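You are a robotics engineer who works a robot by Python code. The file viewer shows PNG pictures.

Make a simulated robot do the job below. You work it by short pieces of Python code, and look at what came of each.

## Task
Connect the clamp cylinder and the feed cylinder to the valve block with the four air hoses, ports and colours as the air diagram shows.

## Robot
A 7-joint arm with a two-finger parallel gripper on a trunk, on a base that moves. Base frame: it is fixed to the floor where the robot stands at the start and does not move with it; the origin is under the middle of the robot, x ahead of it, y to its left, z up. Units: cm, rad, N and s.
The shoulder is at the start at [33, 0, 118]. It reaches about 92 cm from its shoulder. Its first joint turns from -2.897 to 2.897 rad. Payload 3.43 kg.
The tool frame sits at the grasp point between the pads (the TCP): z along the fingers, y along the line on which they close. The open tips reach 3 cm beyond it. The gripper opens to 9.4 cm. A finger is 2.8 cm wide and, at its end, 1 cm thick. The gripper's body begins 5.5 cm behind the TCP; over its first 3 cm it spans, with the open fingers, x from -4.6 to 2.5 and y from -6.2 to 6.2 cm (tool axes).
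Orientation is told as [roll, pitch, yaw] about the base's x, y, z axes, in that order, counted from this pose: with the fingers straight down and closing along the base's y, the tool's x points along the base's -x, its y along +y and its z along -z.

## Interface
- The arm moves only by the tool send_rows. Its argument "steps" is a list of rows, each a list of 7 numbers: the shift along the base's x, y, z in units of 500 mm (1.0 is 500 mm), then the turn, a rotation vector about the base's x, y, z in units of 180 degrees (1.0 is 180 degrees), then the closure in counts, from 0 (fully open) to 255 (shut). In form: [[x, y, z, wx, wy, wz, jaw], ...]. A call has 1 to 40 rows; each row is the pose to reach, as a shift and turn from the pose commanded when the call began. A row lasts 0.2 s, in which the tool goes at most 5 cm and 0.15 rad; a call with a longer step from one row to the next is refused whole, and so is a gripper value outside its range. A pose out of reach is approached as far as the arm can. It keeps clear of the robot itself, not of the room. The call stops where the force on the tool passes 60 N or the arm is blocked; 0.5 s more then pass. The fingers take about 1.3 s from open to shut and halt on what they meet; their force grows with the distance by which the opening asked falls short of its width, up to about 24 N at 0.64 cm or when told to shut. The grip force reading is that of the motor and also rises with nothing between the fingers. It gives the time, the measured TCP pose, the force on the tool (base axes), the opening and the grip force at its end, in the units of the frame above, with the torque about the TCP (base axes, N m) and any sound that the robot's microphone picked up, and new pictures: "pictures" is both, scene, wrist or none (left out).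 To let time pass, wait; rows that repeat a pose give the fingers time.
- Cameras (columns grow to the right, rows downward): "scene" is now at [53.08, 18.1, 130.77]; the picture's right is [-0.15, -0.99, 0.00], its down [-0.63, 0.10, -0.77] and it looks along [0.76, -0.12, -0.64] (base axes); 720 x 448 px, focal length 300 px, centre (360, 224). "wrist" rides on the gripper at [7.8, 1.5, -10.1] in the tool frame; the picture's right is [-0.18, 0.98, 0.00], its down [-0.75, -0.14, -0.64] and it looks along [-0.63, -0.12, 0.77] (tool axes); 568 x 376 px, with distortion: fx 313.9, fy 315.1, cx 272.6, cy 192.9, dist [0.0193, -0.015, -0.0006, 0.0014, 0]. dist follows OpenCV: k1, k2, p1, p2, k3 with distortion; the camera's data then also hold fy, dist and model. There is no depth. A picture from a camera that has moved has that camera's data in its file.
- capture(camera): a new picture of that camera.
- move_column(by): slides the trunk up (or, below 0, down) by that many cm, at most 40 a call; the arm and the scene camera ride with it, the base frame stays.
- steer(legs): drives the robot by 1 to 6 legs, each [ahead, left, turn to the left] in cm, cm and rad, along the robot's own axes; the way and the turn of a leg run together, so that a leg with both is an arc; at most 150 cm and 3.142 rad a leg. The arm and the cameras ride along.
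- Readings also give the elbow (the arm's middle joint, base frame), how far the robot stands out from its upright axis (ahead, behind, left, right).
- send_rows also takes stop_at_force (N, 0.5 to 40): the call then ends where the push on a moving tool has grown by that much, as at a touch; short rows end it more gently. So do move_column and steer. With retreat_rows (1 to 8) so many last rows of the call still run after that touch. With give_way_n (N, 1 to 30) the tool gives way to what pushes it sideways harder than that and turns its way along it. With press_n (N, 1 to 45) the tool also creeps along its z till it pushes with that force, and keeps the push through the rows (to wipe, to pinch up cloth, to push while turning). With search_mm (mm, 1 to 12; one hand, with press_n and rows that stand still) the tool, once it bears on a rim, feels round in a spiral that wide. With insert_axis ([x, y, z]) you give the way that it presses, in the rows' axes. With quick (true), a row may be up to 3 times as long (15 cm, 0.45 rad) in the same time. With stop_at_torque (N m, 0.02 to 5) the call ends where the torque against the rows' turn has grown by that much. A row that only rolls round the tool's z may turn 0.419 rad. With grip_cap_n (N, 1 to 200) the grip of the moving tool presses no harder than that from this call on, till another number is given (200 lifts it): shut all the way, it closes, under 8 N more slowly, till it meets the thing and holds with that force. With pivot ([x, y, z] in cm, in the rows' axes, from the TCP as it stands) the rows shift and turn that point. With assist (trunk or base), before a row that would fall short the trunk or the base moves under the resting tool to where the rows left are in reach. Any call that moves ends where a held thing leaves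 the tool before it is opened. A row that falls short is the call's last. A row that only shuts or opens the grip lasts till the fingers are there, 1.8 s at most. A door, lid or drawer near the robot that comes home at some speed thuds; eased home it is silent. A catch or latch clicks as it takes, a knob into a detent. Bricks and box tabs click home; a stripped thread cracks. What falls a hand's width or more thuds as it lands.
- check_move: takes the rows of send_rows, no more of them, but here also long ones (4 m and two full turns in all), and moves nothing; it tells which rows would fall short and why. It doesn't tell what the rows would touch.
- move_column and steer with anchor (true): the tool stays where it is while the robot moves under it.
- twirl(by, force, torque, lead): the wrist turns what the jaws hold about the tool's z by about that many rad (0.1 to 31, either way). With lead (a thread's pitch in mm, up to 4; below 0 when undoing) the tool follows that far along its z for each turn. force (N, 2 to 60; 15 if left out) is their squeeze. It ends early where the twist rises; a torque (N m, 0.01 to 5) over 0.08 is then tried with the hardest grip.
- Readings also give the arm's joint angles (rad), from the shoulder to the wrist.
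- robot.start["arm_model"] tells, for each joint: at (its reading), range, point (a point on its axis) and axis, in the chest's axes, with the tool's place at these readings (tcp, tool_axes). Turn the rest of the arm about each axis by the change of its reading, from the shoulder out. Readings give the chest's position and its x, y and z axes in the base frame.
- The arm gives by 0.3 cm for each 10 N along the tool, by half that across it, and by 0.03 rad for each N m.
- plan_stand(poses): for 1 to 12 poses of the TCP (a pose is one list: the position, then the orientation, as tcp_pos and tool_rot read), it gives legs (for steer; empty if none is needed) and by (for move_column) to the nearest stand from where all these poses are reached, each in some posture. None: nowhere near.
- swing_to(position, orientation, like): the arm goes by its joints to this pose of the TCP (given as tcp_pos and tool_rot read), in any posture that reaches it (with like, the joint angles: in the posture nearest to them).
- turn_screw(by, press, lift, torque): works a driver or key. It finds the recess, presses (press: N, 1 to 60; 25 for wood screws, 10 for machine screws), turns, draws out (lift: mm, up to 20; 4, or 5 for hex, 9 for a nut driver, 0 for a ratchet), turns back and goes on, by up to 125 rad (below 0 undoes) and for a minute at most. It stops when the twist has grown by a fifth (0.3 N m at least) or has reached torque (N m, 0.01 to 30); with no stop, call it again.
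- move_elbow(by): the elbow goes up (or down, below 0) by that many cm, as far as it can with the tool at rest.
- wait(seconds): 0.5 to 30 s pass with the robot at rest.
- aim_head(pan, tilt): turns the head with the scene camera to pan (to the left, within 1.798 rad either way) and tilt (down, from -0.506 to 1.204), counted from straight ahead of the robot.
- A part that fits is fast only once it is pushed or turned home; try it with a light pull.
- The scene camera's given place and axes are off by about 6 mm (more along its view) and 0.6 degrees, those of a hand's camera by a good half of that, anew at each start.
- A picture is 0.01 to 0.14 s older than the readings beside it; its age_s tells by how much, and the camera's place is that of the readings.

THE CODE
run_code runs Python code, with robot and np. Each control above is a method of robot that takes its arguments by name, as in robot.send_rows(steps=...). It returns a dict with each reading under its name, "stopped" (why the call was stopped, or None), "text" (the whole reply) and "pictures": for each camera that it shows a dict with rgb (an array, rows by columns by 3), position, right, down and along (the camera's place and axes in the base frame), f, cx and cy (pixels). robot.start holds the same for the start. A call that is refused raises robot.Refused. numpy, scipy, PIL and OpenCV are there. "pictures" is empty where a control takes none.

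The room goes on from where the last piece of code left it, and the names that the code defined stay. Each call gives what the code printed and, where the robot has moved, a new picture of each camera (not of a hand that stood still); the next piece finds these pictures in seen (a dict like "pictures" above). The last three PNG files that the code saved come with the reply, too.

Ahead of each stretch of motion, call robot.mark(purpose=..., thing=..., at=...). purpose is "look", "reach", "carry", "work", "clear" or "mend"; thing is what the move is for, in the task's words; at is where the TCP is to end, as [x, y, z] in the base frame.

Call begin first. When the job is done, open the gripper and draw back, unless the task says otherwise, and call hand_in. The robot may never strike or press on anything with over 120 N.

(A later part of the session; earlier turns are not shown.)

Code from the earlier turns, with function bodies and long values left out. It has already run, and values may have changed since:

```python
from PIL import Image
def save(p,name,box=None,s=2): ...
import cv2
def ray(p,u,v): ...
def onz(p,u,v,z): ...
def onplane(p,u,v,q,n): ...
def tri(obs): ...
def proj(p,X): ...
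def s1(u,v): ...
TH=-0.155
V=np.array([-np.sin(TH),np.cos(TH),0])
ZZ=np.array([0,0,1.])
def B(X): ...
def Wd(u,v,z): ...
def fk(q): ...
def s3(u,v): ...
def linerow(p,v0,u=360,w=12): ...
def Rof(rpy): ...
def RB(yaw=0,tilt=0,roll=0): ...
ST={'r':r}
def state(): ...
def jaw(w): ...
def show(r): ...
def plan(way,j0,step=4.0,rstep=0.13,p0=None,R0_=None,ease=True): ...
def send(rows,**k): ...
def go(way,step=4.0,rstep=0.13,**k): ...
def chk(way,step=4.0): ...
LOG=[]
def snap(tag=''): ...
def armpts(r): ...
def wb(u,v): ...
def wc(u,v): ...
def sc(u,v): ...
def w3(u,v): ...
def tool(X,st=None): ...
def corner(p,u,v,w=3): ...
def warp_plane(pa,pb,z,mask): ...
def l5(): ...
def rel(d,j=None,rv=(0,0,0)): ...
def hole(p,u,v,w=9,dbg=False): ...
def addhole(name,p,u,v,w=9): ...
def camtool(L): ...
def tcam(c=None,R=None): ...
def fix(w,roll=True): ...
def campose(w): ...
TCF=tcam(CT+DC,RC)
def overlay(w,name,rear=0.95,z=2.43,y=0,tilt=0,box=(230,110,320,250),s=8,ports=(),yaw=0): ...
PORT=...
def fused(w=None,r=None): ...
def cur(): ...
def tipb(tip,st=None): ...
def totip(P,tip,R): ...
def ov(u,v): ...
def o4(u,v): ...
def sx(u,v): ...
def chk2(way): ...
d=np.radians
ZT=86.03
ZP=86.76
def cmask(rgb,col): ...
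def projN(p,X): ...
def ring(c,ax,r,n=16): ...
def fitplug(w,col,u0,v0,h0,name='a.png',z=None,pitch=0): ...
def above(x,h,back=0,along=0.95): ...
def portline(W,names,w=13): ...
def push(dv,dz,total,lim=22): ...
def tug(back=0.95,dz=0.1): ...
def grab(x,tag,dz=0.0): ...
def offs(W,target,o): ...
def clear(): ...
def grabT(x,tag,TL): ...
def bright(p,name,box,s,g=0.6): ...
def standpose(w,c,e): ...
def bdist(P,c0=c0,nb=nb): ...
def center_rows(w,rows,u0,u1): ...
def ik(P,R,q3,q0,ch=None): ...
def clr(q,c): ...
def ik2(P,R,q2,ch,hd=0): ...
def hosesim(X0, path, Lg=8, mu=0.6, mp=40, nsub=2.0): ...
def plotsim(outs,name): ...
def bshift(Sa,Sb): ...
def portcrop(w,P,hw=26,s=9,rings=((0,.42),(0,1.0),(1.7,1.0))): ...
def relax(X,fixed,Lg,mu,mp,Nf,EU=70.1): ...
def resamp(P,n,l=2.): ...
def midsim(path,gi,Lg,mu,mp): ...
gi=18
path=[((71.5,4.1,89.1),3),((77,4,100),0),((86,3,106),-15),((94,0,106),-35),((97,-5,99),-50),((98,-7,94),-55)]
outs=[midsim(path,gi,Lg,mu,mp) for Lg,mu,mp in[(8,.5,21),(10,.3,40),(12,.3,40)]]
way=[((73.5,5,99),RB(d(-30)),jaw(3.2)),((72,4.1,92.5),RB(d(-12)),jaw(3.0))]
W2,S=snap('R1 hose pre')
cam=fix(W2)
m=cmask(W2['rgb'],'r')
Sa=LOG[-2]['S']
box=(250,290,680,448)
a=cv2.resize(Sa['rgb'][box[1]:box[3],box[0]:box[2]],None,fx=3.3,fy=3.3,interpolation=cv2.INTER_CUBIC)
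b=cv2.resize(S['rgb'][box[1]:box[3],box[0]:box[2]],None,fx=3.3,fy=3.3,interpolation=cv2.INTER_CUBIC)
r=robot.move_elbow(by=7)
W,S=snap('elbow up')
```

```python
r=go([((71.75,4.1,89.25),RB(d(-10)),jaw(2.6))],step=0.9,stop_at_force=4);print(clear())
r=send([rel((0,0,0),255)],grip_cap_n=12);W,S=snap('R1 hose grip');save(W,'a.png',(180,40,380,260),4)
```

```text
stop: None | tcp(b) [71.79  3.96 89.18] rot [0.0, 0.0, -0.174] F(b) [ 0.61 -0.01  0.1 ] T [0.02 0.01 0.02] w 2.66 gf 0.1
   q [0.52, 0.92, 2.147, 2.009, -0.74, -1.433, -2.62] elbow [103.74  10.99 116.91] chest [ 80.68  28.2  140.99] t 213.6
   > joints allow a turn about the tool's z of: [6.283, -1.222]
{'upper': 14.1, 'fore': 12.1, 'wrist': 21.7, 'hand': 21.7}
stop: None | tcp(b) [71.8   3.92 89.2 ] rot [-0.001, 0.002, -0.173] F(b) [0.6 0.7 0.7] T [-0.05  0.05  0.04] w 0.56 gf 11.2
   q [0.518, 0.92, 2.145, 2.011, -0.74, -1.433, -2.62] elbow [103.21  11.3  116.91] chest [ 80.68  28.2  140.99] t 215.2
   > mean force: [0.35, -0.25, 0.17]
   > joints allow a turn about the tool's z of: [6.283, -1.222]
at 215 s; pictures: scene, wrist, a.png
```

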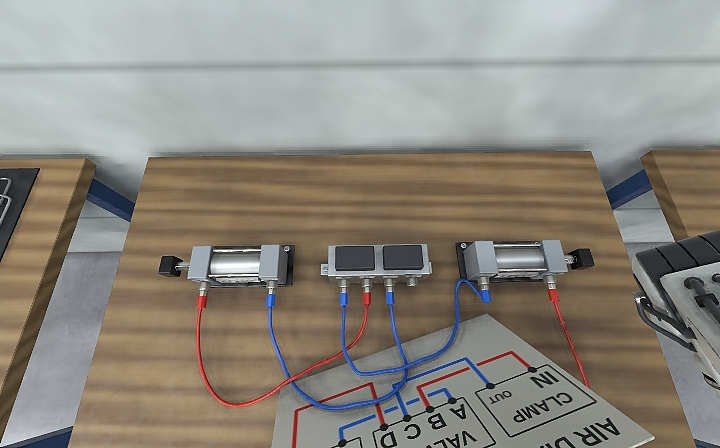

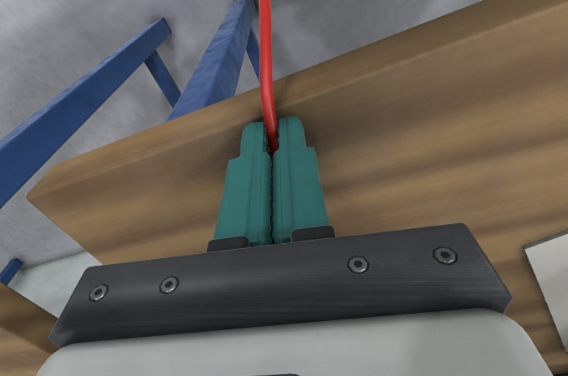

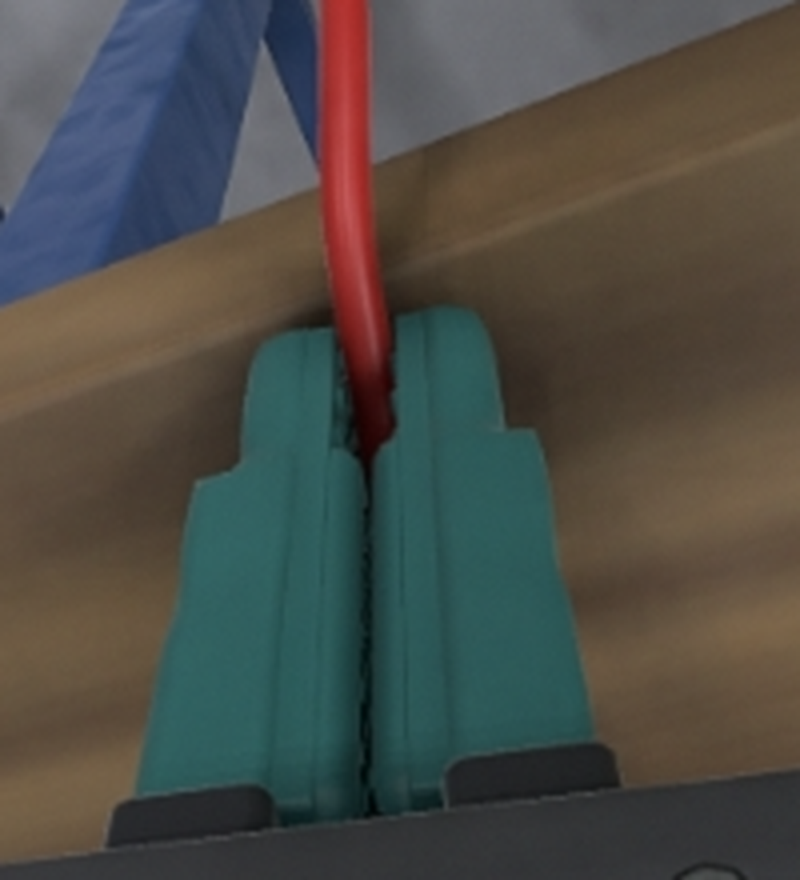

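```python
robot.mark(purpose='mend',thing='red air hose, lay its free plug back on the bench',at=list(Wd(96,-6.5,93)))
way=[((73.2,4,93.5),RB(d(-11)),255),((77,4,100),RB(d(-14)),255),((85,2.5,105.5),RB(d(-24)),255),((91.5,-0.5,105),RB(d(-36)),255),((94.5,-4.5,99),RB(d(-46)),255),((96,-6.5,93),RB(d(-52)),255)]
chk(way,step=2.0);r=go(way,step=2.0);print(clear());W,S=snap('R1 hose laid');save(W,'a.png',s=2)
```

```text
23 rows: every row is in reach
stop: None | tcp(b) [95.96 -6.46 92.98] rot [0.0, 0.001, -0.909] F(b) [-0.57  0.42  1.1 ] T [0.   0.05 0.01] w 0.56 gf 11.4
   q [0.232, 1.285, 2.084, 1.721, -1.176, -1.134, -1.215] elbow [113.97  16.71 128.96] chest [ 80.7   28.21 141.04] t 220.3
   > joints allow a turn about the tool's z of: [4.363, -2.793]
{'upper': 24.5, 'fore': 25.4, 'wrist': 25.3, 'hand': 25.2}
at 220 s; pictures: scene, wrist, a.png
```

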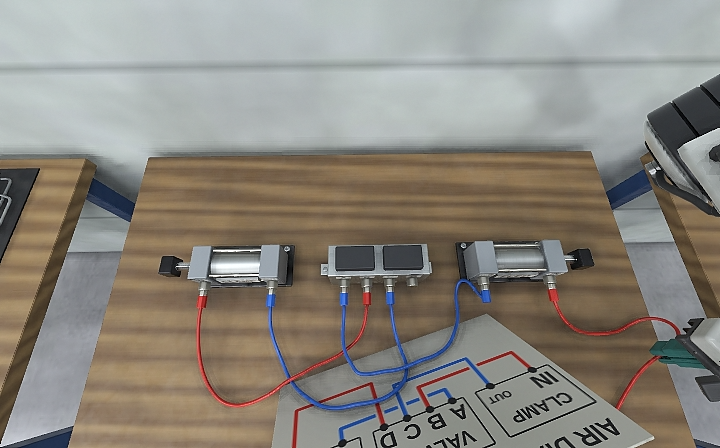

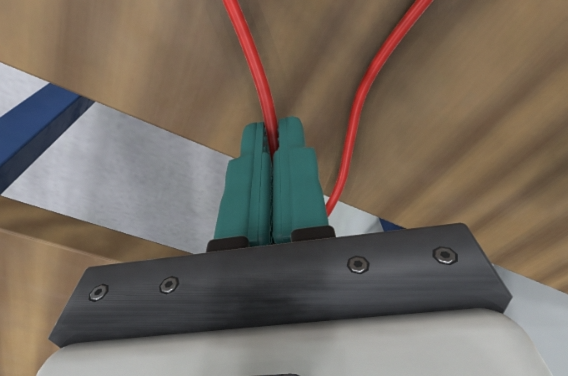

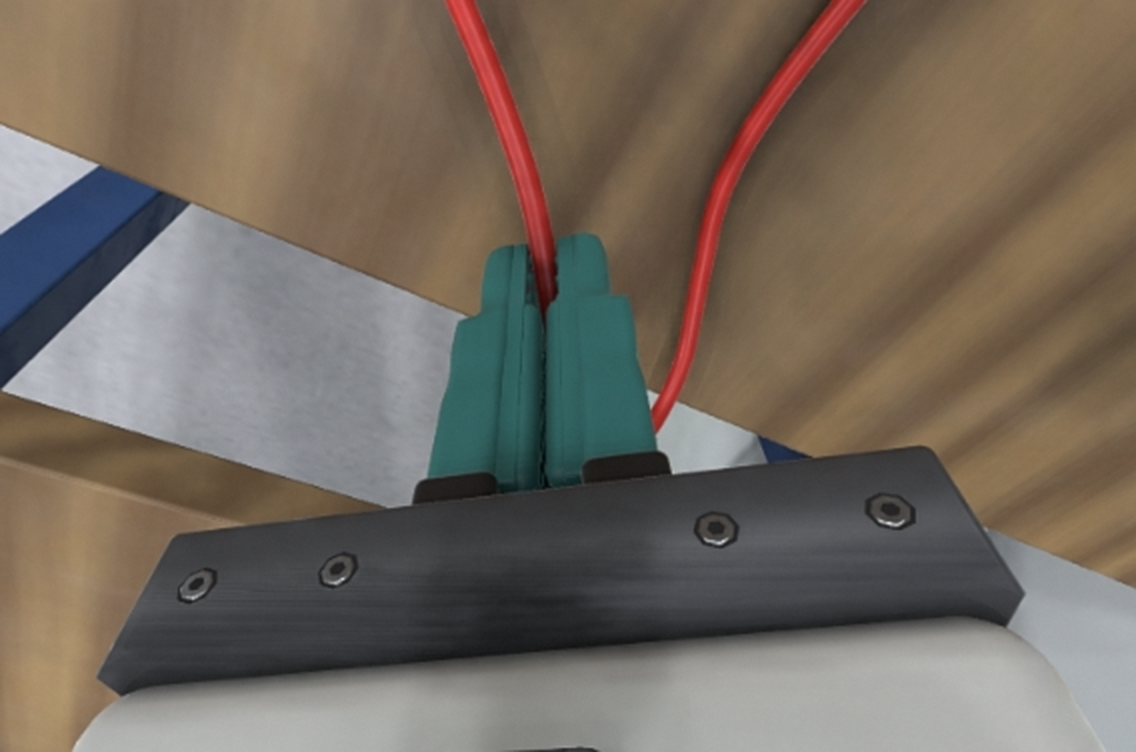

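```python
r=send([rel((-0.5,0.7,-1.3)),rel((-1.0,1.4,-2.6)),rel((-1.0,1.4,-2.6),jaw(3.4))],grip_cap_n=200)
robot.mark(purpose='reach',thing='red air hose, free plug for valve port D',at=list(Wd(83,2,89.2)))
way=[((94.5,-5,96),RB(d(-54)),jaw(3.4)),((90,-2,102),RB(d(-62)),jaw(3.4)),((83,3,103),RB(d(-70)),jaw(3.4))]
r=go(way,step=3.2);print(clear());W,S=snap('R1 left far2');save(W,'a.png',s=2)
```

```text
stop: None | tcp(b) [95.04 -4.92 90.67] rot [0.0, 0.003, -0.909] F(b) [ 0.75 -0.29  0.3 ] T [0.02 0.   0.01] w 3.38 gf 0.7
   q [0.23, 1.248, 2.133, 1.721, -1.122, -1.103, -1.251] elbow [113.39  17.23 127.44] chest [ 80.69  28.21 141.01] t 221.5
   > joints allow a turn about the tool's z of: [4.363, -2.793]
stop: None | tcp(b) [ 83.03   2.97 102.88] rot [0.006, -0.005, -1.222] F(b) [ 0.16 -0.38  0.3 ] T [ 0.01 -0.04 -0.03] w 3.37 gf 0.0
   q [0.354, 1.388, 2.047, 2.29, -1.103, -1.354, -1.527] elbow [113.21  12.34 132.35] chest [ 80.67  28.22 140.72] t 223.5
   > joints allow a turn about the tool's z of: [5.061, -1.92]
{'upper': 25.6, 'fore': 21.6, 'wrist': 19.1, 'hand': 15.7}
at 224 s; pictures: scene, wrist, a.png
```

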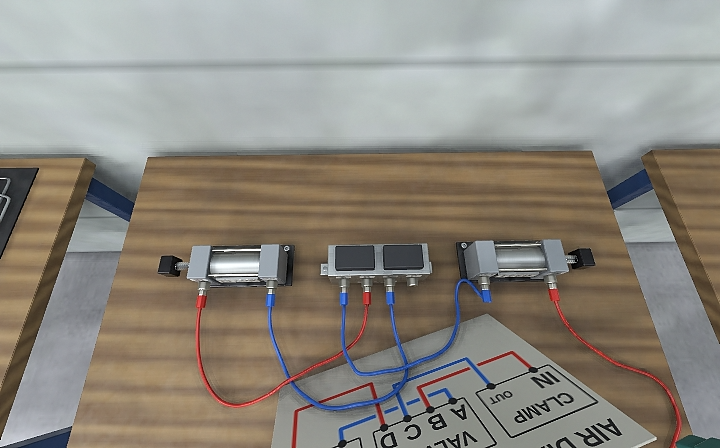

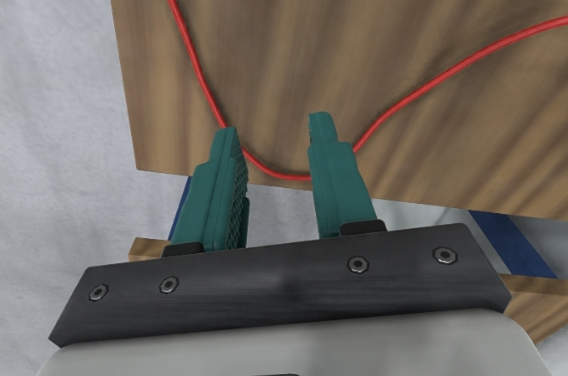

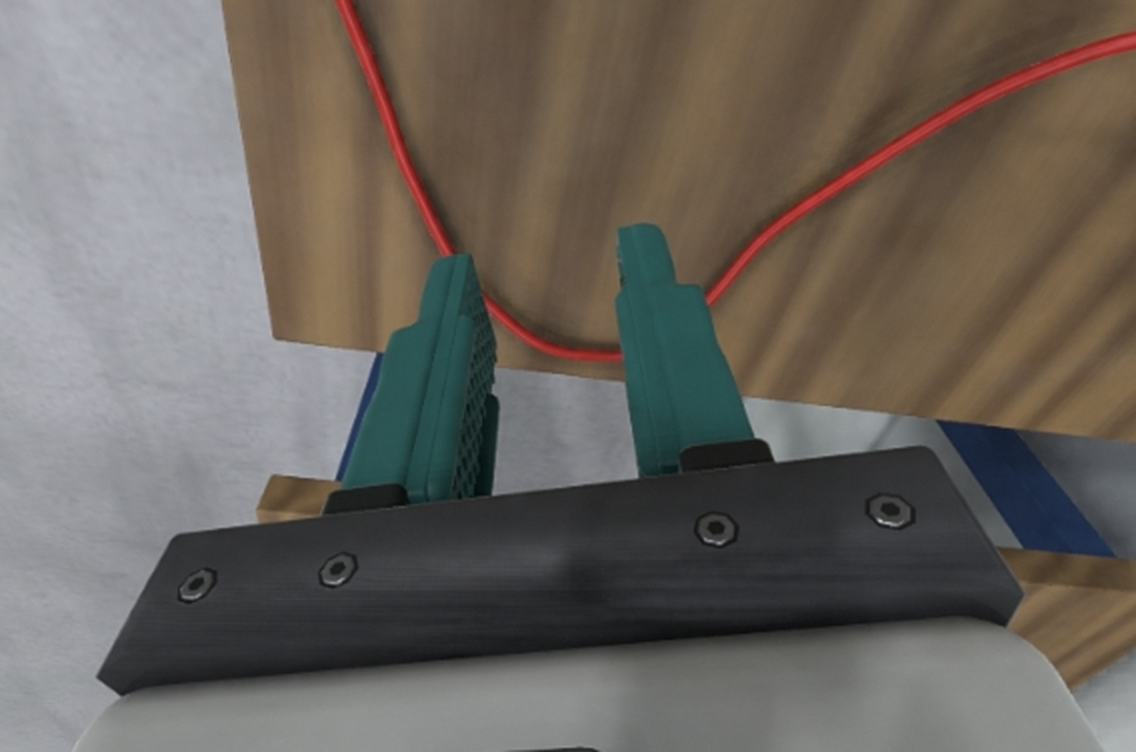

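```python
W2,S2_=snap('R1 left far3')
for w in (W,W2):
    cam=fix(w);m=cmask(w['rgb'],'r');o=[]
    for rr in range(1,125,15):
        xs=np.nonzero(m[rr,:260])[0]
        if len(xs): o.append(B(onz(cam,xs.mean(),rr,ZT+0.35))[:2].round(1).tolist())
    print(o)
cam=fix(W2)
print('edge',[B(onz(cam,*p,ZT))[:2] for p in[(110,1),(125,100),(137,168),(300,189),(560,219)]])
print([B(onz(cam,*p,ZT+.3))[:2].round(1).tolist() for p in[(245,150),(275,175),(305,179),(358,148),(400,105),(450,73),(500,43),(560,21)]])
```

```text
[[74.9, 5.8], [75.3, 4.8], [75.7, 3.9], [76.1, 2.8], [76.6, 1.7], [77.0, 0.5], [77.6, -0.7], [78.3, -2.0], [79.1, -3.4]]
[[74.9, 5.8], [75.3, 4.8], [75.7, 3.9], [76.1, 2.8], [76.6, 1.7], [77.0, 0.5], [77.6, -0.7], [78.3, -2.0], [79.1, -3.4]]
edge [array([70.17,  4.92]), array([70.23, -2.95]), array([ 70.46, -10.62]), array([ 88.37, -10.65]), array([121.06, -10.21])]
[[81.6, -6.3], [85.2, -8.9], [88.5, -8.9], [92.9, -4.2], [95.1, 0.8], [98.1, 4.2], [100.9, 7.1], [104.5, 9.3]]
at 224 s; pictures: none, as the robot has not moved
```

```python
way=[((74,10,99),RB(d(-70)),jaw(3.4))]
chk(way);r=go(way,step=3.0);print(clear());W,S=snap('R1 left far4');save(W,'b.png',s=2)
```

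```text
5 rows: every row is in reach
stop: None | tcp(b) [73.84  9.99 98.92] rot [-0.002, 0.006, -1.22] F(b) [0.46 0.27 0.1 ] T [-0.04 -0.02  0.  ] w 3.37 gf 0.0
   q [0.545, 1.134, 2.159, 2.374, -0.86, -1.524, -1.855] elbow [106.91   8.47 123.3 ] chest [ 80.62  28.16 140.9 ] t 225.1
   > joints allow a turn about the tool's z of: [5.585, -1.92]
{'upper': 19.4, 'fore': 14.8, 'wrist': 18.0, 'hand': 16.6}
at 225 s; pictures: scene, wrist, b.png
```

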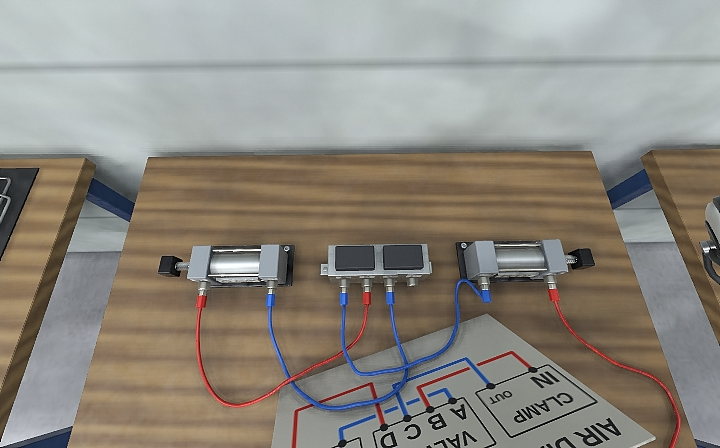

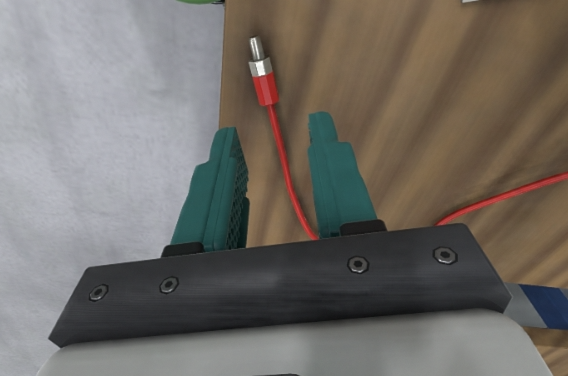

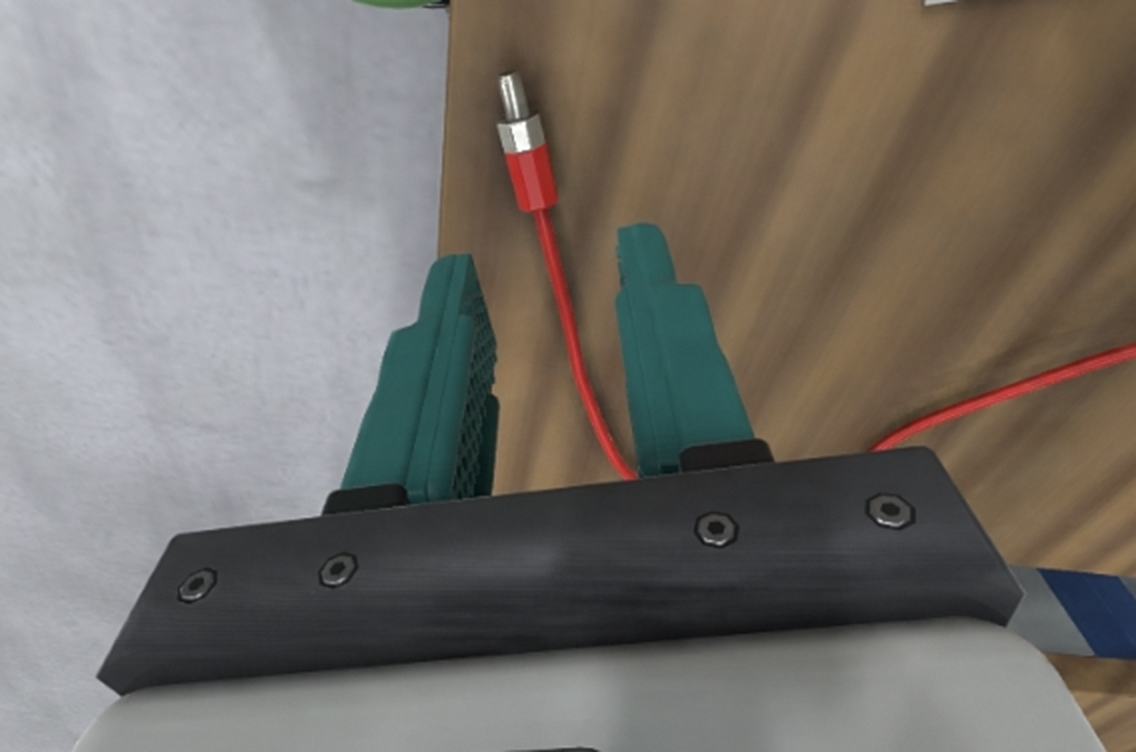

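```python
x=fitplug(W,'r',74.1,7.8,d(112),name='b.png')
r=go([(above(x,3.0,0.0),RB(x[2]-np.pi),jaw(3.4))],step=2.5);print(clear());W,S=snap('R1 left pre')
x=fitplug(W,'r',x[0],x[1],x[2])
```

```text
plug rear [73.75  8.4 ] heading deg 112.5
stop: None | tcp(b) [73.51  9.11 91.99] rot [-0.002, 0.0, -1.181] F(b) [ 0.43 -0.14 -1.1 ] T [ 0.   -0.01  0.03] w 3.37 gf 0.1
   q [0.546, 1.063, 2.264, 2.201, -0.749, -1.405, -1.831] elbow [105.8    9.52 120.9 ] chest [ 80.62  28.13 140.9 ] t 226.2
   > joints allow a turn about the tool's z of: [5.585, -2.094]
{'upper': 17.4, 'fore': 12.5, 'wrist': 17.4, 'hand': 17.4}
plug rear [73.76  8.44] heading deg 112.4
at 226 s; pictures: scene, wrist, b.png, a.png
```

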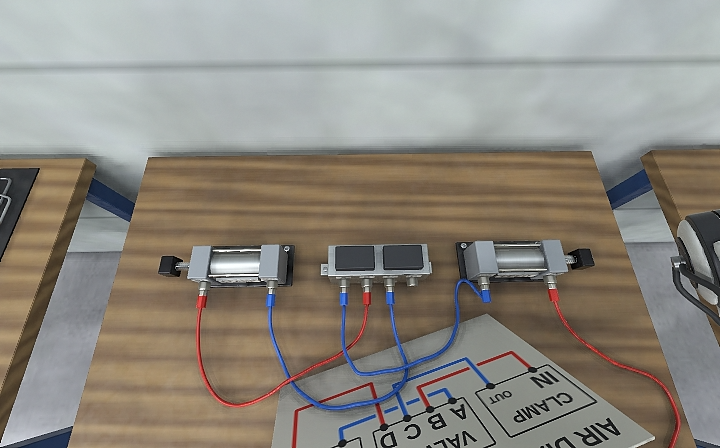

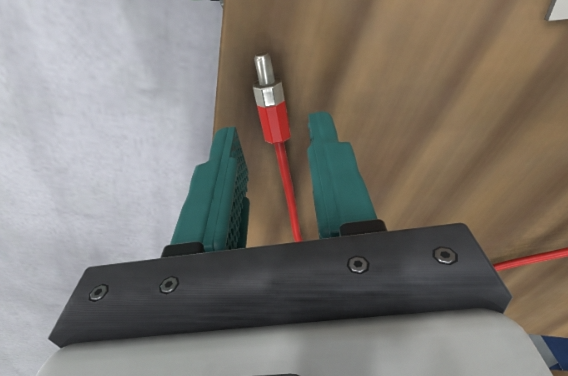

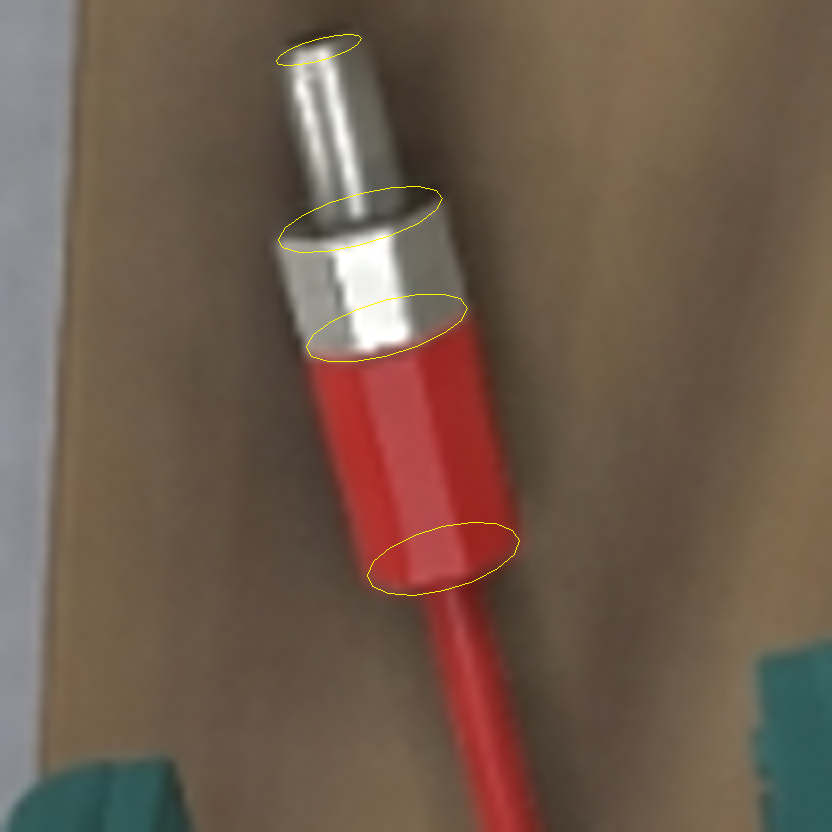

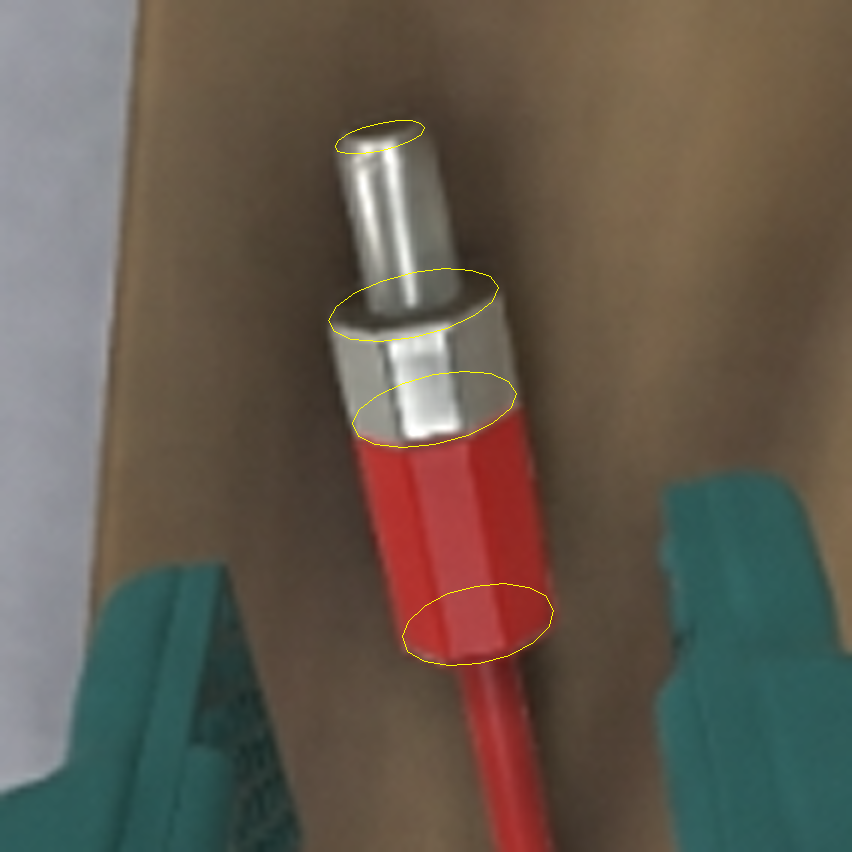

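```python
def overlayR(w,rear=-0.95,z=2.43,y=0,tilt=0,yaw=0,box=(235,50,315,185),s=8,ports=(),g=0.7):
    im=cv2.resize(w['rgb'][box[1]:box[3],box[0]:box[2]],None,fx=s,fy=s,interpolation=cv2.INTER_CUBIC)
    im=np.clip(255*(im/255.)**g,0,255).astype(np.uint8)
    ax=np.array([np.cos(tilt),yaw,np.sin(tilt)]);e1=np.array([0,1.,0]);e2=np.cross(ax,e1);c0=np.array([rear,y,z])
    def dr(cam,c,e1,e2,r,col):
        P=np.array([(proj(cam,c+r*(e1*np.cos(k)+e2*np.sin(k)))+.5-box[:2])*s for k in np.linspace(0,6.283,30)])
        cv2.polylines(im,[np.int32(P)],True,col,1)
    for l,r_ in[(0,.77),(2.3,.77),(3.15,.77),(3.15,.38),(4.53,.38)]: dr(TCF,c0+ax*l,e1,e2,r_,(255,255,0))
    for P in ports:
        for du,r_ in((0,.42),(0,1.0),(0.25,1.1)): dr(fix(w),Wd(P[0]+du,P[1],P[2]),V,ZZ,r_,(255,0,255))
    return im
x[2]=d(111.7);Rg=RB(x[2]-np.pi)
go([(above(x,1.0),Rg,jaw(3.0)),(above(x,0.05),Rg,jaw(3.0))],step=0.8,stop_at_force=4)
Wp,_=snap('R1 left at');sp=fused(Wp)
send([rel((0,0,0),255)],grip_cap_n=200)
Wg,Sg=snap('R1 left grip');sg=cur()
zg=(sp[0][2]+sg[0][2])/2-ZP+0.02;print('plug z in tool',zg,'tool x z-comp',sp[1][2,0],sg[1][2,0]);print(clear())
Image.fromarray(np.hstack([overlayR(Wp,z=zg),overlayR(Wg,z=zg)])).save('a.png')
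```

```text
stop: None | tcp(b) [73.56  9.18 89.3 ] rot [-0.003, 0.0, -1.189] F(b) [-1.52  0.67 -0.2 ] T [-0.01 -0.02  0.  ] w 3.07 gf 0.2
   q [0.553, 1.038, 2.311, 2.128, -0.71, -1.34, -1.81] elbow [105.21   9.42 119.87] chest [ 80.62  28.13 140.92] t 227.9
   > joints allow a turn about the tool's z of: [5.411, -2.094]
stop: None | tcp(b) [73.57  9.18 89.27] rot [-0.003, 0.0, -1.189] F(b) [-0.27  1.07  0.3 ] T [-0.    0.02  0.01] w 1.37 gf 24.4
   q [0.553, 1.038, 2.311, 2.126, -0.71, -1.34, -1.81] elbow [105.2    9.39 119.88] chest [ 80.62  28.13 140.91] t 229.1
   > mean force: [0.24, -0.21, 0.2]
   > joints allow a turn about the tool's z of: [5.411, -2.094]
plug z in tool 2.5506852847311206 tool x z-comp -0.001161321845639418 -0.0010568530549703017
{'upper': 16.7, 'fore': 11.8, 'wrist': 17.6, 'hand': 17.6}
at 229 s; pictures: scene, wrist, a.png
```

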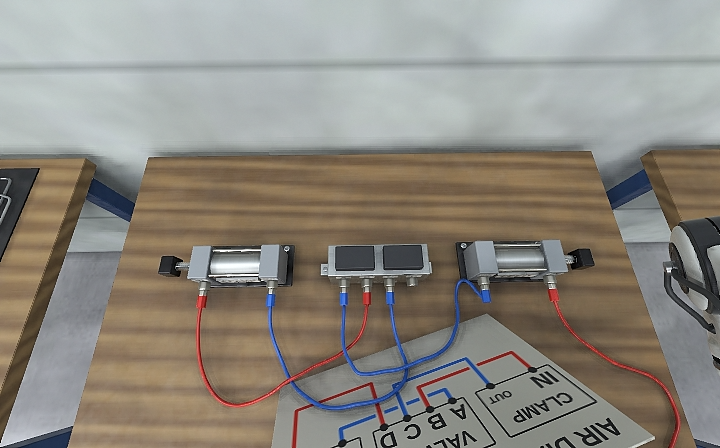

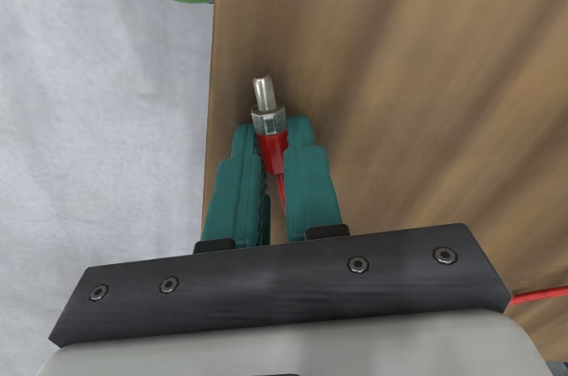

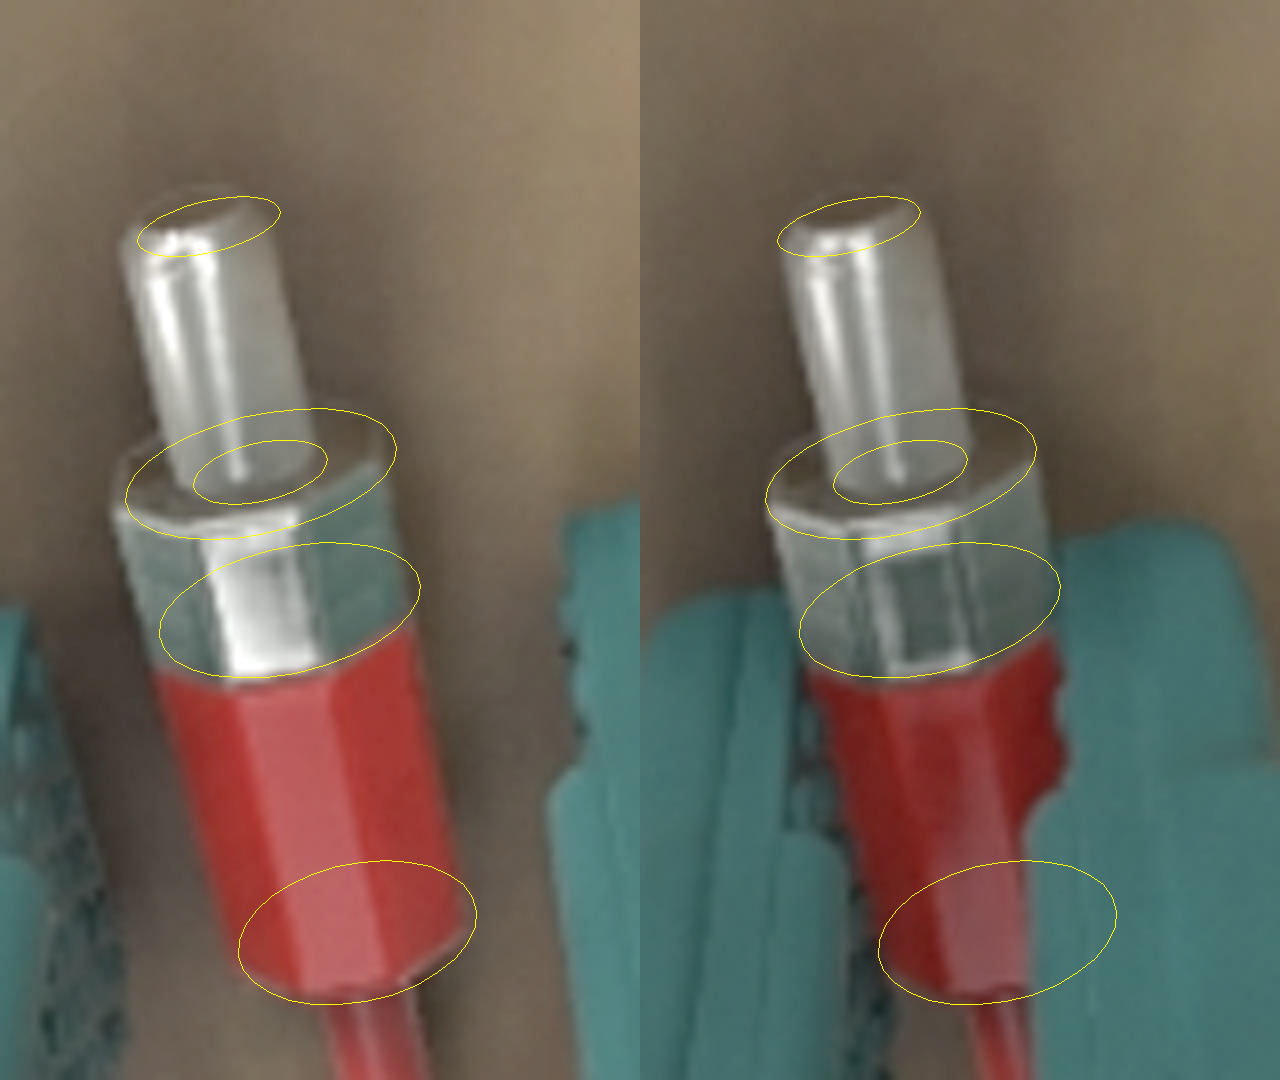

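```python
TIP=(3.6,0.02,2.53)
robot.mark(purpose='carry',thing='red air hose, plug for valve port D',at=list(Wd(103.5,37.6,93)))
Sb=Sg
way=[((74,8,95),RB(d(-70)),255),((80,3,104),RB(d(-80)),255),((92,3,108),RB(d(-98)),255),((102,12,108),RB(d(-116)),255),((105,24,106),RB(d(-138)),255)]
chk(way,step=3);r=go(way,step=3.0);print(clear());W,S=snap('D carry');save(W,'a.png',s=2)
```

```text
20 rows: every row is in reach
stop: None | tcp(b) [104.94  23.93 105.9 ] rot [0.002, -0.001, -2.412] F(b) [-0.05  0.3   0.1 ] T [0.04 0.01 0.  ] w 1.37 gf 24.4
   q [-0.663, 1.815, 2.274, 2.339, -1.229, -0.899, 0.7] elbow [111.47  48.26 147.82] chest [ 80.6   28.23 141.22] t 233.4
   > joints allow a turn about the tool's z of: [2.443, -0.349]
{'upper': 29.1, 'fore': 27.2, 'wrist': 22.4, 'hand': 14.9}
at 233 s; pictures: scene, wrist, a.png
```

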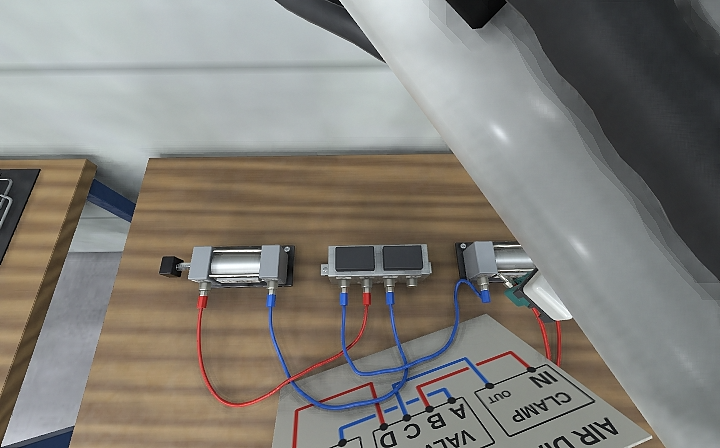

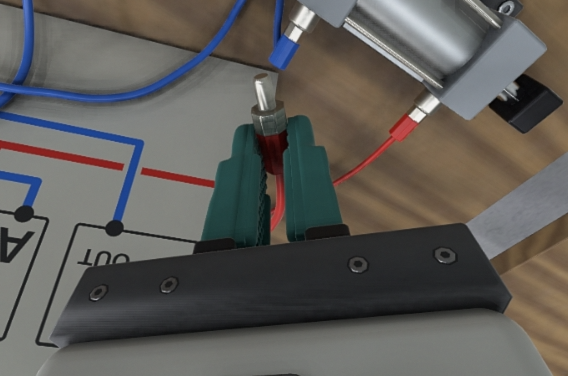

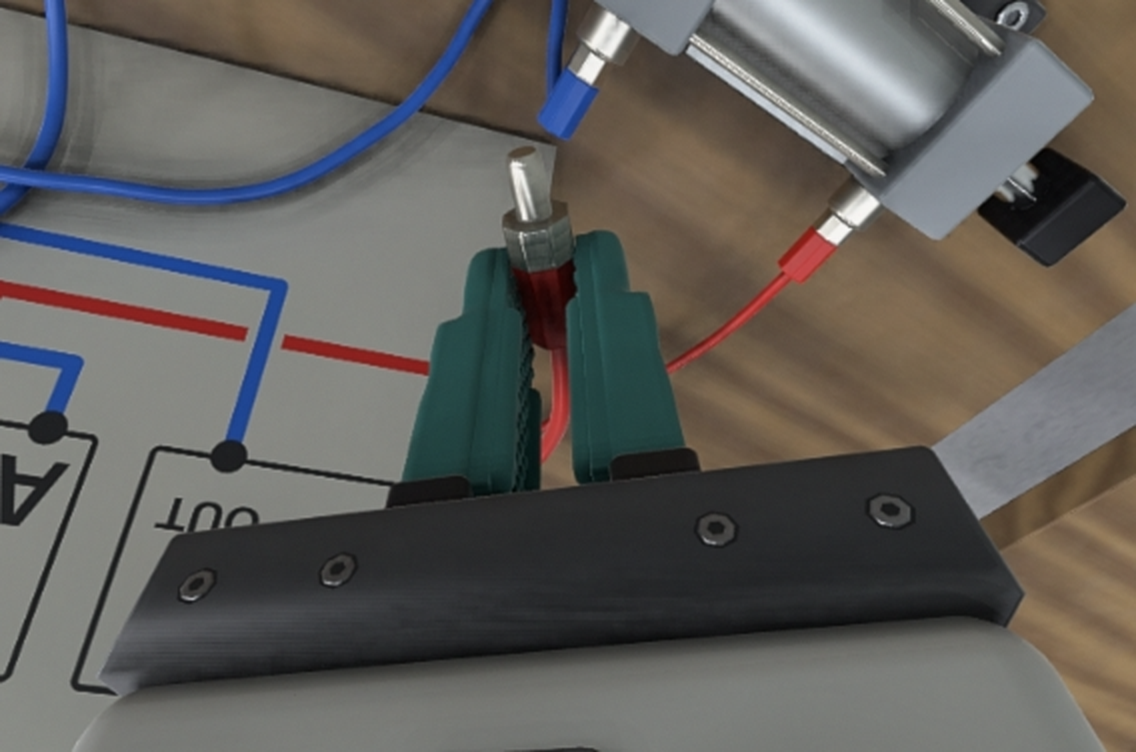

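```python
RD=RB(-np.pi+0.006)
way=[((103.8,32,103),RB(d(-162)),255),((102.3,37.0,99),RB(d(-177)),255),((102,37.57,96.5),RD,255)]
chk(way,step=3);print(bshift(Sb,S))
```

```text
8 rows: would fall short: row 3, 4, 5, 6, 7, 8 (row 3: the arm would meet the robot's body; short by 1.3 cm and 0.052 rad; another posture of the arm reaches the last pose; with assist the robot looks for a place from which the rows are in reach)
[-0.99 -0.32]
at 234 s; pictures: scene, wrist
```

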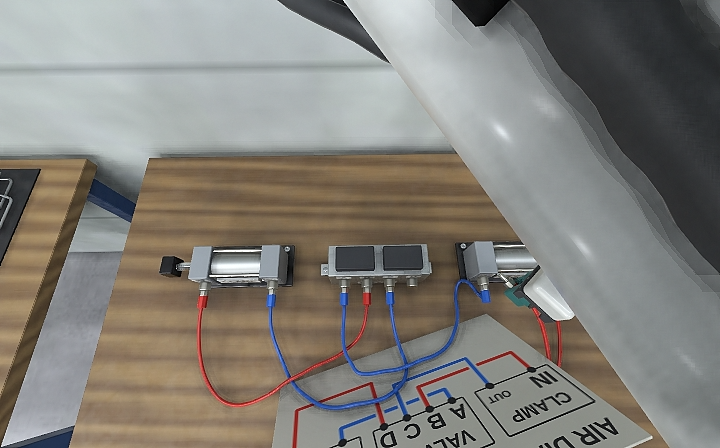

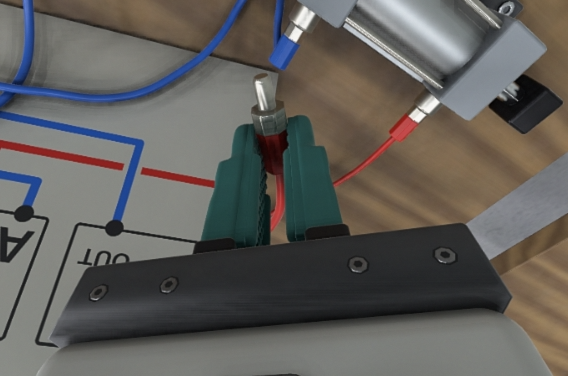

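```python
r=robot.move_elbow(by=-14);ST['r']=r;show(r);print(clear())
rows=plan(way,255,3);t=robot.check_move(steps=rows)['text'];print(t)
if 'every row is in reach' in t:
    r=go(way,step=3);print(clear());W,S=snap('D far');save(W,'b.png',s=2)
    Image.fromarray(overlayR(W,z=TIP[2],ports=[PORT['D'],PORT['C'],PORT['B']],box=(100,0,330,190),s=6)).save('a.png')
```

```text
stop: None | tcp(b) [104.96  23.92 105.9 ] rot [0.002, -0.001, -2.411] F(b) [-0.29  0.56 -0.1 ] T [0.01 0.01 0.02] w 1.37 gf 24.0
   q [-0.7, 1.778, 2.238, 2.34, -1.229, -0.953, 0.726] elbow [110.98  49.75 146.3 ] chest [ 80.56  28.17 141.14] t 234.4
   > out of reach, approached as far as the arm can: row 1
{'upper': 29.0, 'fore': 27.2, 'wrist': 22.3, 'hand': 14.8}
would fall short: row 3, 4, 5, 6, 7, 8 (row 3: the arm would meet the robot's body; short by 1.3 cm and 0.052 rad; another posture of the arm reaches the last pose; with assist the robot looks for a place from which the rows are in reach)
at 234 s; pictures: scene, wrist
```

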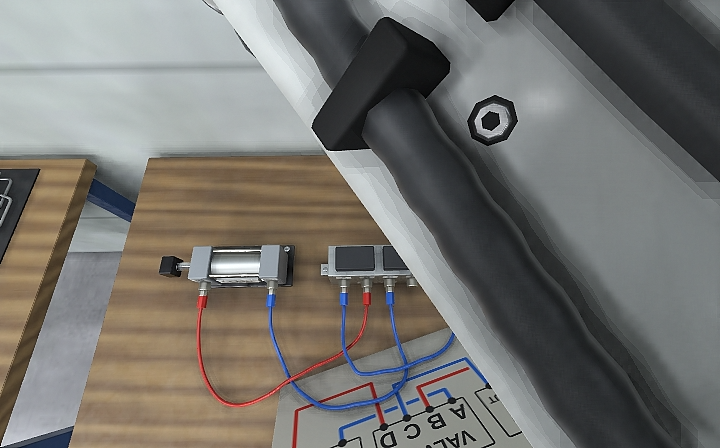

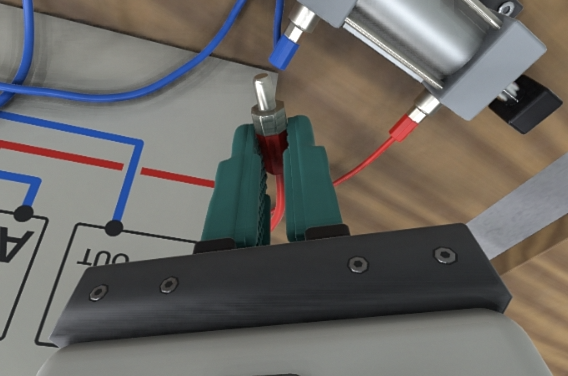

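```python
end=[((103.8,33,99.5),RB(d(-168)),255),((102.3,37.0,98.5),RB(d(-178)),255),((102,37.57,96.5),RD,255)]
for nm,pre in [('down',[((105.5,24,99.5),RB(d(-145)),255)]),('fwd down',[((109,24,100.5),RB(d(-145)),255),((107,29,100),RB(d(-158)),255)]),('right down',[((106,20,99.5),RB(d(-140)),255),((105,27,99),RB(d(-155)),255)]),('fwd2',[((112,25,103),RB(d(-145)),255),((109,32,101),RB(d(-162)),255)])]:
    print(nm);chk(pre+end,step=3)
print(robot.plan_stand(poses=[[*Wd(102,37.57,96.5),0,0,float(-np.pi+TH+2*np.pi)],[*Wd(105.7,37.57,93),0,0,float(np.pi+TH)]]))
```

```text
down
9 rows: would fall short: row 6, 7, 8, 9 (row 6: the arm would meet the robot's body; short by 0.7 cm and 0.017 rad; another posture of the arm reaches the last pose; with assist the robot looks for a place from which the rows are in reach)
fwd down
9 rows: would fall short: row 6, 7, 8, 9 (row 6: the arm would meet the robot's body; short by 0.4 cm and 0.017 rad; another posture of the arm reaches the last pose; with assist the robot looks for a place from which the rows are in reach)
right down
11 rows: would fall short: row 8, 9, 10, 11 (row 8: the arm would meet the robot's body; short by 1.0 cm and 0.035 rad; another posture of the arm reaches the last pose; with assist the robot looks for a place from which the rows are in reach)
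fwd2
11 rows: would fall short: row 6, 7, 8, 9, 10, 11 (row 6: the arm would meet the robot's body; short by 2.0 cm and 0.07 rad; another posture of the arm reaches the last pose; with assist the robot looks for a place from which the rows are in reach)
{'stopped': None, 'text': 'legs: []\nby: 0.0', 'legs': [], 'by': 0.0, 'pictures': {}}
at 234 s; pictures: scene, wrist
```

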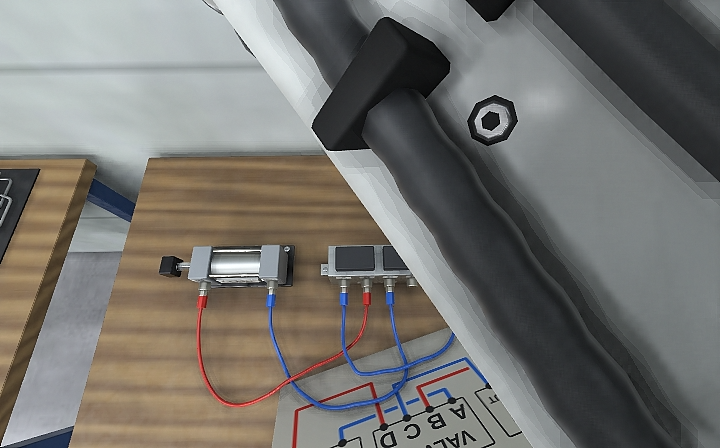

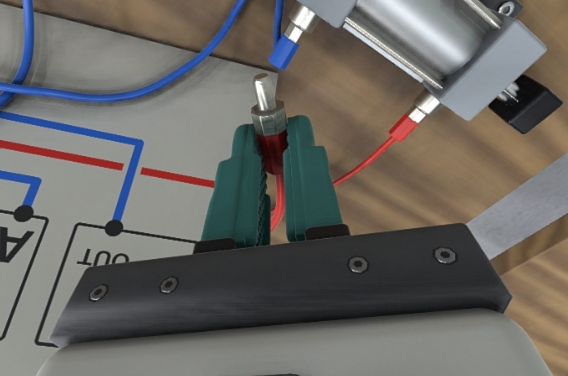

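```python
HD=np.array(S['position'])
def hdist(q,c):
    r=dict(state());r['joint angles']=q;r['chest position']=c
    t,p,a=armpts(r);L=np.array([p[1]+(p[3]-p[1])*k for k in np.linspace(0,1,40)]);return round(float(np.linalg.norm(L-HD,axis=1).min()),1)
print('now',hdist(np.array(state()['joint angles']),np.array(state()['chest position'])))
for P,y in [((105,24,106),-138),((105.5,24,99.5),-145),((108,24,100),-145),((102,37.57,96.5),-180),((105.7,37.57,93),-180)]:
    print(P,[ (q2,hdist(*ik2(P,RB(d(y)),q2,(80.6,28.2,141))[::2])) for q2 in(1.78,1.65,1.55,1.45,1.35,1.25,1.15)])
for ch in [(80.6,28.2,141),(80.6,48,141),(66,52,141)]:
  for P,y in [((85,68,96),17),((85,68,96),-163),((89,63,96),-163)]:
    for q2 in (1.1,1.3):
        q,cst,c=ik2(P,RB(d(y)),q2,ch);print(ch,P,y,np.round(q,2),round(cst,4),*clr(q,c))
```

```text
now 8.0
(105, 24, 106) [(1.78, 7.8), (1.65, 9.0), (1.55, 11.0), (1.45, 13.2), (1.35, 15.5), (1.25, 17.7), (1.15, 19.7)]
(105.5, 24, 99.5) [(1.78, 12.7), (1.65, 11.3), (1.55, 12.1), (1.45, 13.7), (1.35, 15.8), (1.25, 17.9), (1.15, 20.0)]
(108, 24, 100) [(1.78, 11.6), (1.65, 10.8), (1.55, 11.8), (1.45, 13.6), (1.35, 15.7), (1.25, 17.8), (1.15, 19.8)]
(102, 37.57, 96.5) [(1.78, 6.2), (1.65, 10.4), (1.55, 14.2), (1.45, 17.5), (1.35, 20.3), (1.25, 22.5), (1.15, 24.3)]
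(105.7, 37.57, 93) [(1.78, 5.9), (1.65, 9.3), (1.55, 12.5), (1.45, 15.7), (1.35, 18.6), (1.25, 21.1), (1.15, 23.1)]
(80.6, 28.2, 141) (85, 68, 96) 17 [-2.48  1.1   1.83  1.73 -1.06 -1.42  0.34] 0.0 [ 57.  51. 123.] {'upper': 22.3, 'fore': 10.2, 'wrist': 13.5, 'hand': 8.0}
(80.6, 28.2, 141) (85, 68, 96) 17 [-2.38  1.3   2.    1.72 -1.22 -1.2   0.24] 0.0 [ 57.  55. 130.] {'upper': 25.1, 'fore': 12.6, 'wrist': 13.5, 'hand': 8.0}
(80.6, 28.2, 141) (85, 68, 96) -163 [-2.48  1.1   1.83  1.73 -1.06 -1.42 -2.8 ] 0.0 [ 57.  51. 123.] {'upper': 22.3, 'fore': 10.2, 'wrist': 13.5, 'hand': 8.0}
(80.6, 28.2, 141) (85, 68, 96) -163 [-2.38  1.3   2.    1.72 -1.22 -1.2  -2.9 ] 0.0 [ 57.  55. 130.] {'upper': 25.1, 'fore': 12.6, 'wrist': 13.5, 'hand': 8.0}
(80.6, 28.2, 141) (89, 63, 96) -163 [-2.43  1.1   1.9   1.87 -1.02 -1.43 -3.  ] 0.0 [ 58.  52. 123.] {'upper': 21.3, 'fore': 7.8, 'wrist': 13.8, 'hand': 6.6}
(80.6, 28.2, 141) (89, 63, 96) -163 [-2.33  1.3   2.05  1.82 -1.22 -1.19 -3.  ] 0.0032 [ 59.  56. 129.] {'upper': 24.1, 'fore': 10.8, 'wrist': 13.5, 'hand': 6.5}
(80.6, 48, 141) (85, 68, 96) 17 [-2.73  1.1   2.2   2.29 -0.81 -1.47 -0.06] 0.0 [ 53.  64. 122.] {'upper': 21.3, 'fore': 14.2, 'wrist': 13.5, 'hand': 8.0}
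(80.6, 48, 141) (85, 68, 96) 17 [-2.5   1.3   2.28  2.28 -0.88 -1.26 -0.29] 0.0 [ 54.  72. 129.] {'upper': 24.1, 'fore': 17.0, 'wrist': 13.5, 'hand': 8.0}
(80.6, 48, 141) (85, 68, 96) -163 [-2.69  1.1   2.2   2.3  -0.78 -1.51  3.  ] 0.0015 [ 53.  65. 122.] {'upper': 21.1, 'fore': 14.1, 'wrist': 13.7, 'hand': 7.9}
(80.6, 48, 141) (85, 68, 96) -163 [-2.5   1.3   2.28  2.28 -0.88 -1.26  2.85] 0.0 [ 54.  72. 129.] {'upper': 24.1, 'fore': 17.0, 'wrist': 13.5, 'hand': 8.0}
(80.6, 48, 141) (89, 63, 96) -163 [-2.5   1.1   2.28  2.36 -0.75 -1.49  2.76] 0.0 [ 57.  70. 122.] {'upper': 19.9, 'fore': 12.8, 'wrist': 13.8, 'hand': 6.6}
(80.6, 48, 141) (89, 63, 96) -163 [-2.22  1.3   2.35  2.35 -0.8  -1.28  2.47] 0.0 [ 62.  78. 129.] {'upper': 23.3, 'fore': 16.6, 'wrist': 13.8, 'hand': 6.6}
(66, 52, 141) (85, 68, 96) 17 [-1.99  1.1   2.1   2.18 -0.88 -1.46 -0.66] 0.0 [ 56.  83. 123.] {'upper': 26.1, 'fore': 18.8, 'wrist': 13.5, 'hand': 8.0}
(66, 52, 141) (85, 68, 96) 17 [-1.81  1.3   2.2   2.17 -0.97 -1.25 -0.85] 0.0 [ 61.  87. 129.] {'upper': 27.8, 'fore': 19.3, 'wrist': 13.5, 'hand': 8.0}
(66, 52, 141) (85, 68, 96) -163 [-1.99  1.1   2.1   2.18 -0.88 -1.46  2.48] 0.0 [ 56.  83. 123.] {'upper': 26.1, 'fore': 18.8, 'wrist': 13.5, 'hand': 8.0}
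(66, 52, 141) (85, 68, 96) -163 [-1.81  1.3   2.2   2.17 -0.97 -1.25  2.29] 0.0 [ 61.  87. 129.] {'upper': 27.8, 'fore': 19.3, 'wrist': 13.5, 'hand': 8.0}
(66, 52, 141) (89, 63, 96) -163 [-1.73  1.1   2.09  2.16 -0.89 -1.46  2.24] 0.0 [ 64.  84. 123.] {'upper': 24.3, 'fore': 17.6, 'wrist': 13.8, 'hand': 6.6}
(66, 52, 141) (89, 63, 96) -163 [-1.55  1.3   2.19  2.15 -0.98 -1.24  2.05] 0.0 [ 70.  87. 129.] {'upper': 26.4, 'fore': 19.0, 'wrist': 13.8, 'hand': 6.6}
at 234 s; pictures: none, as the robot has not moved
```

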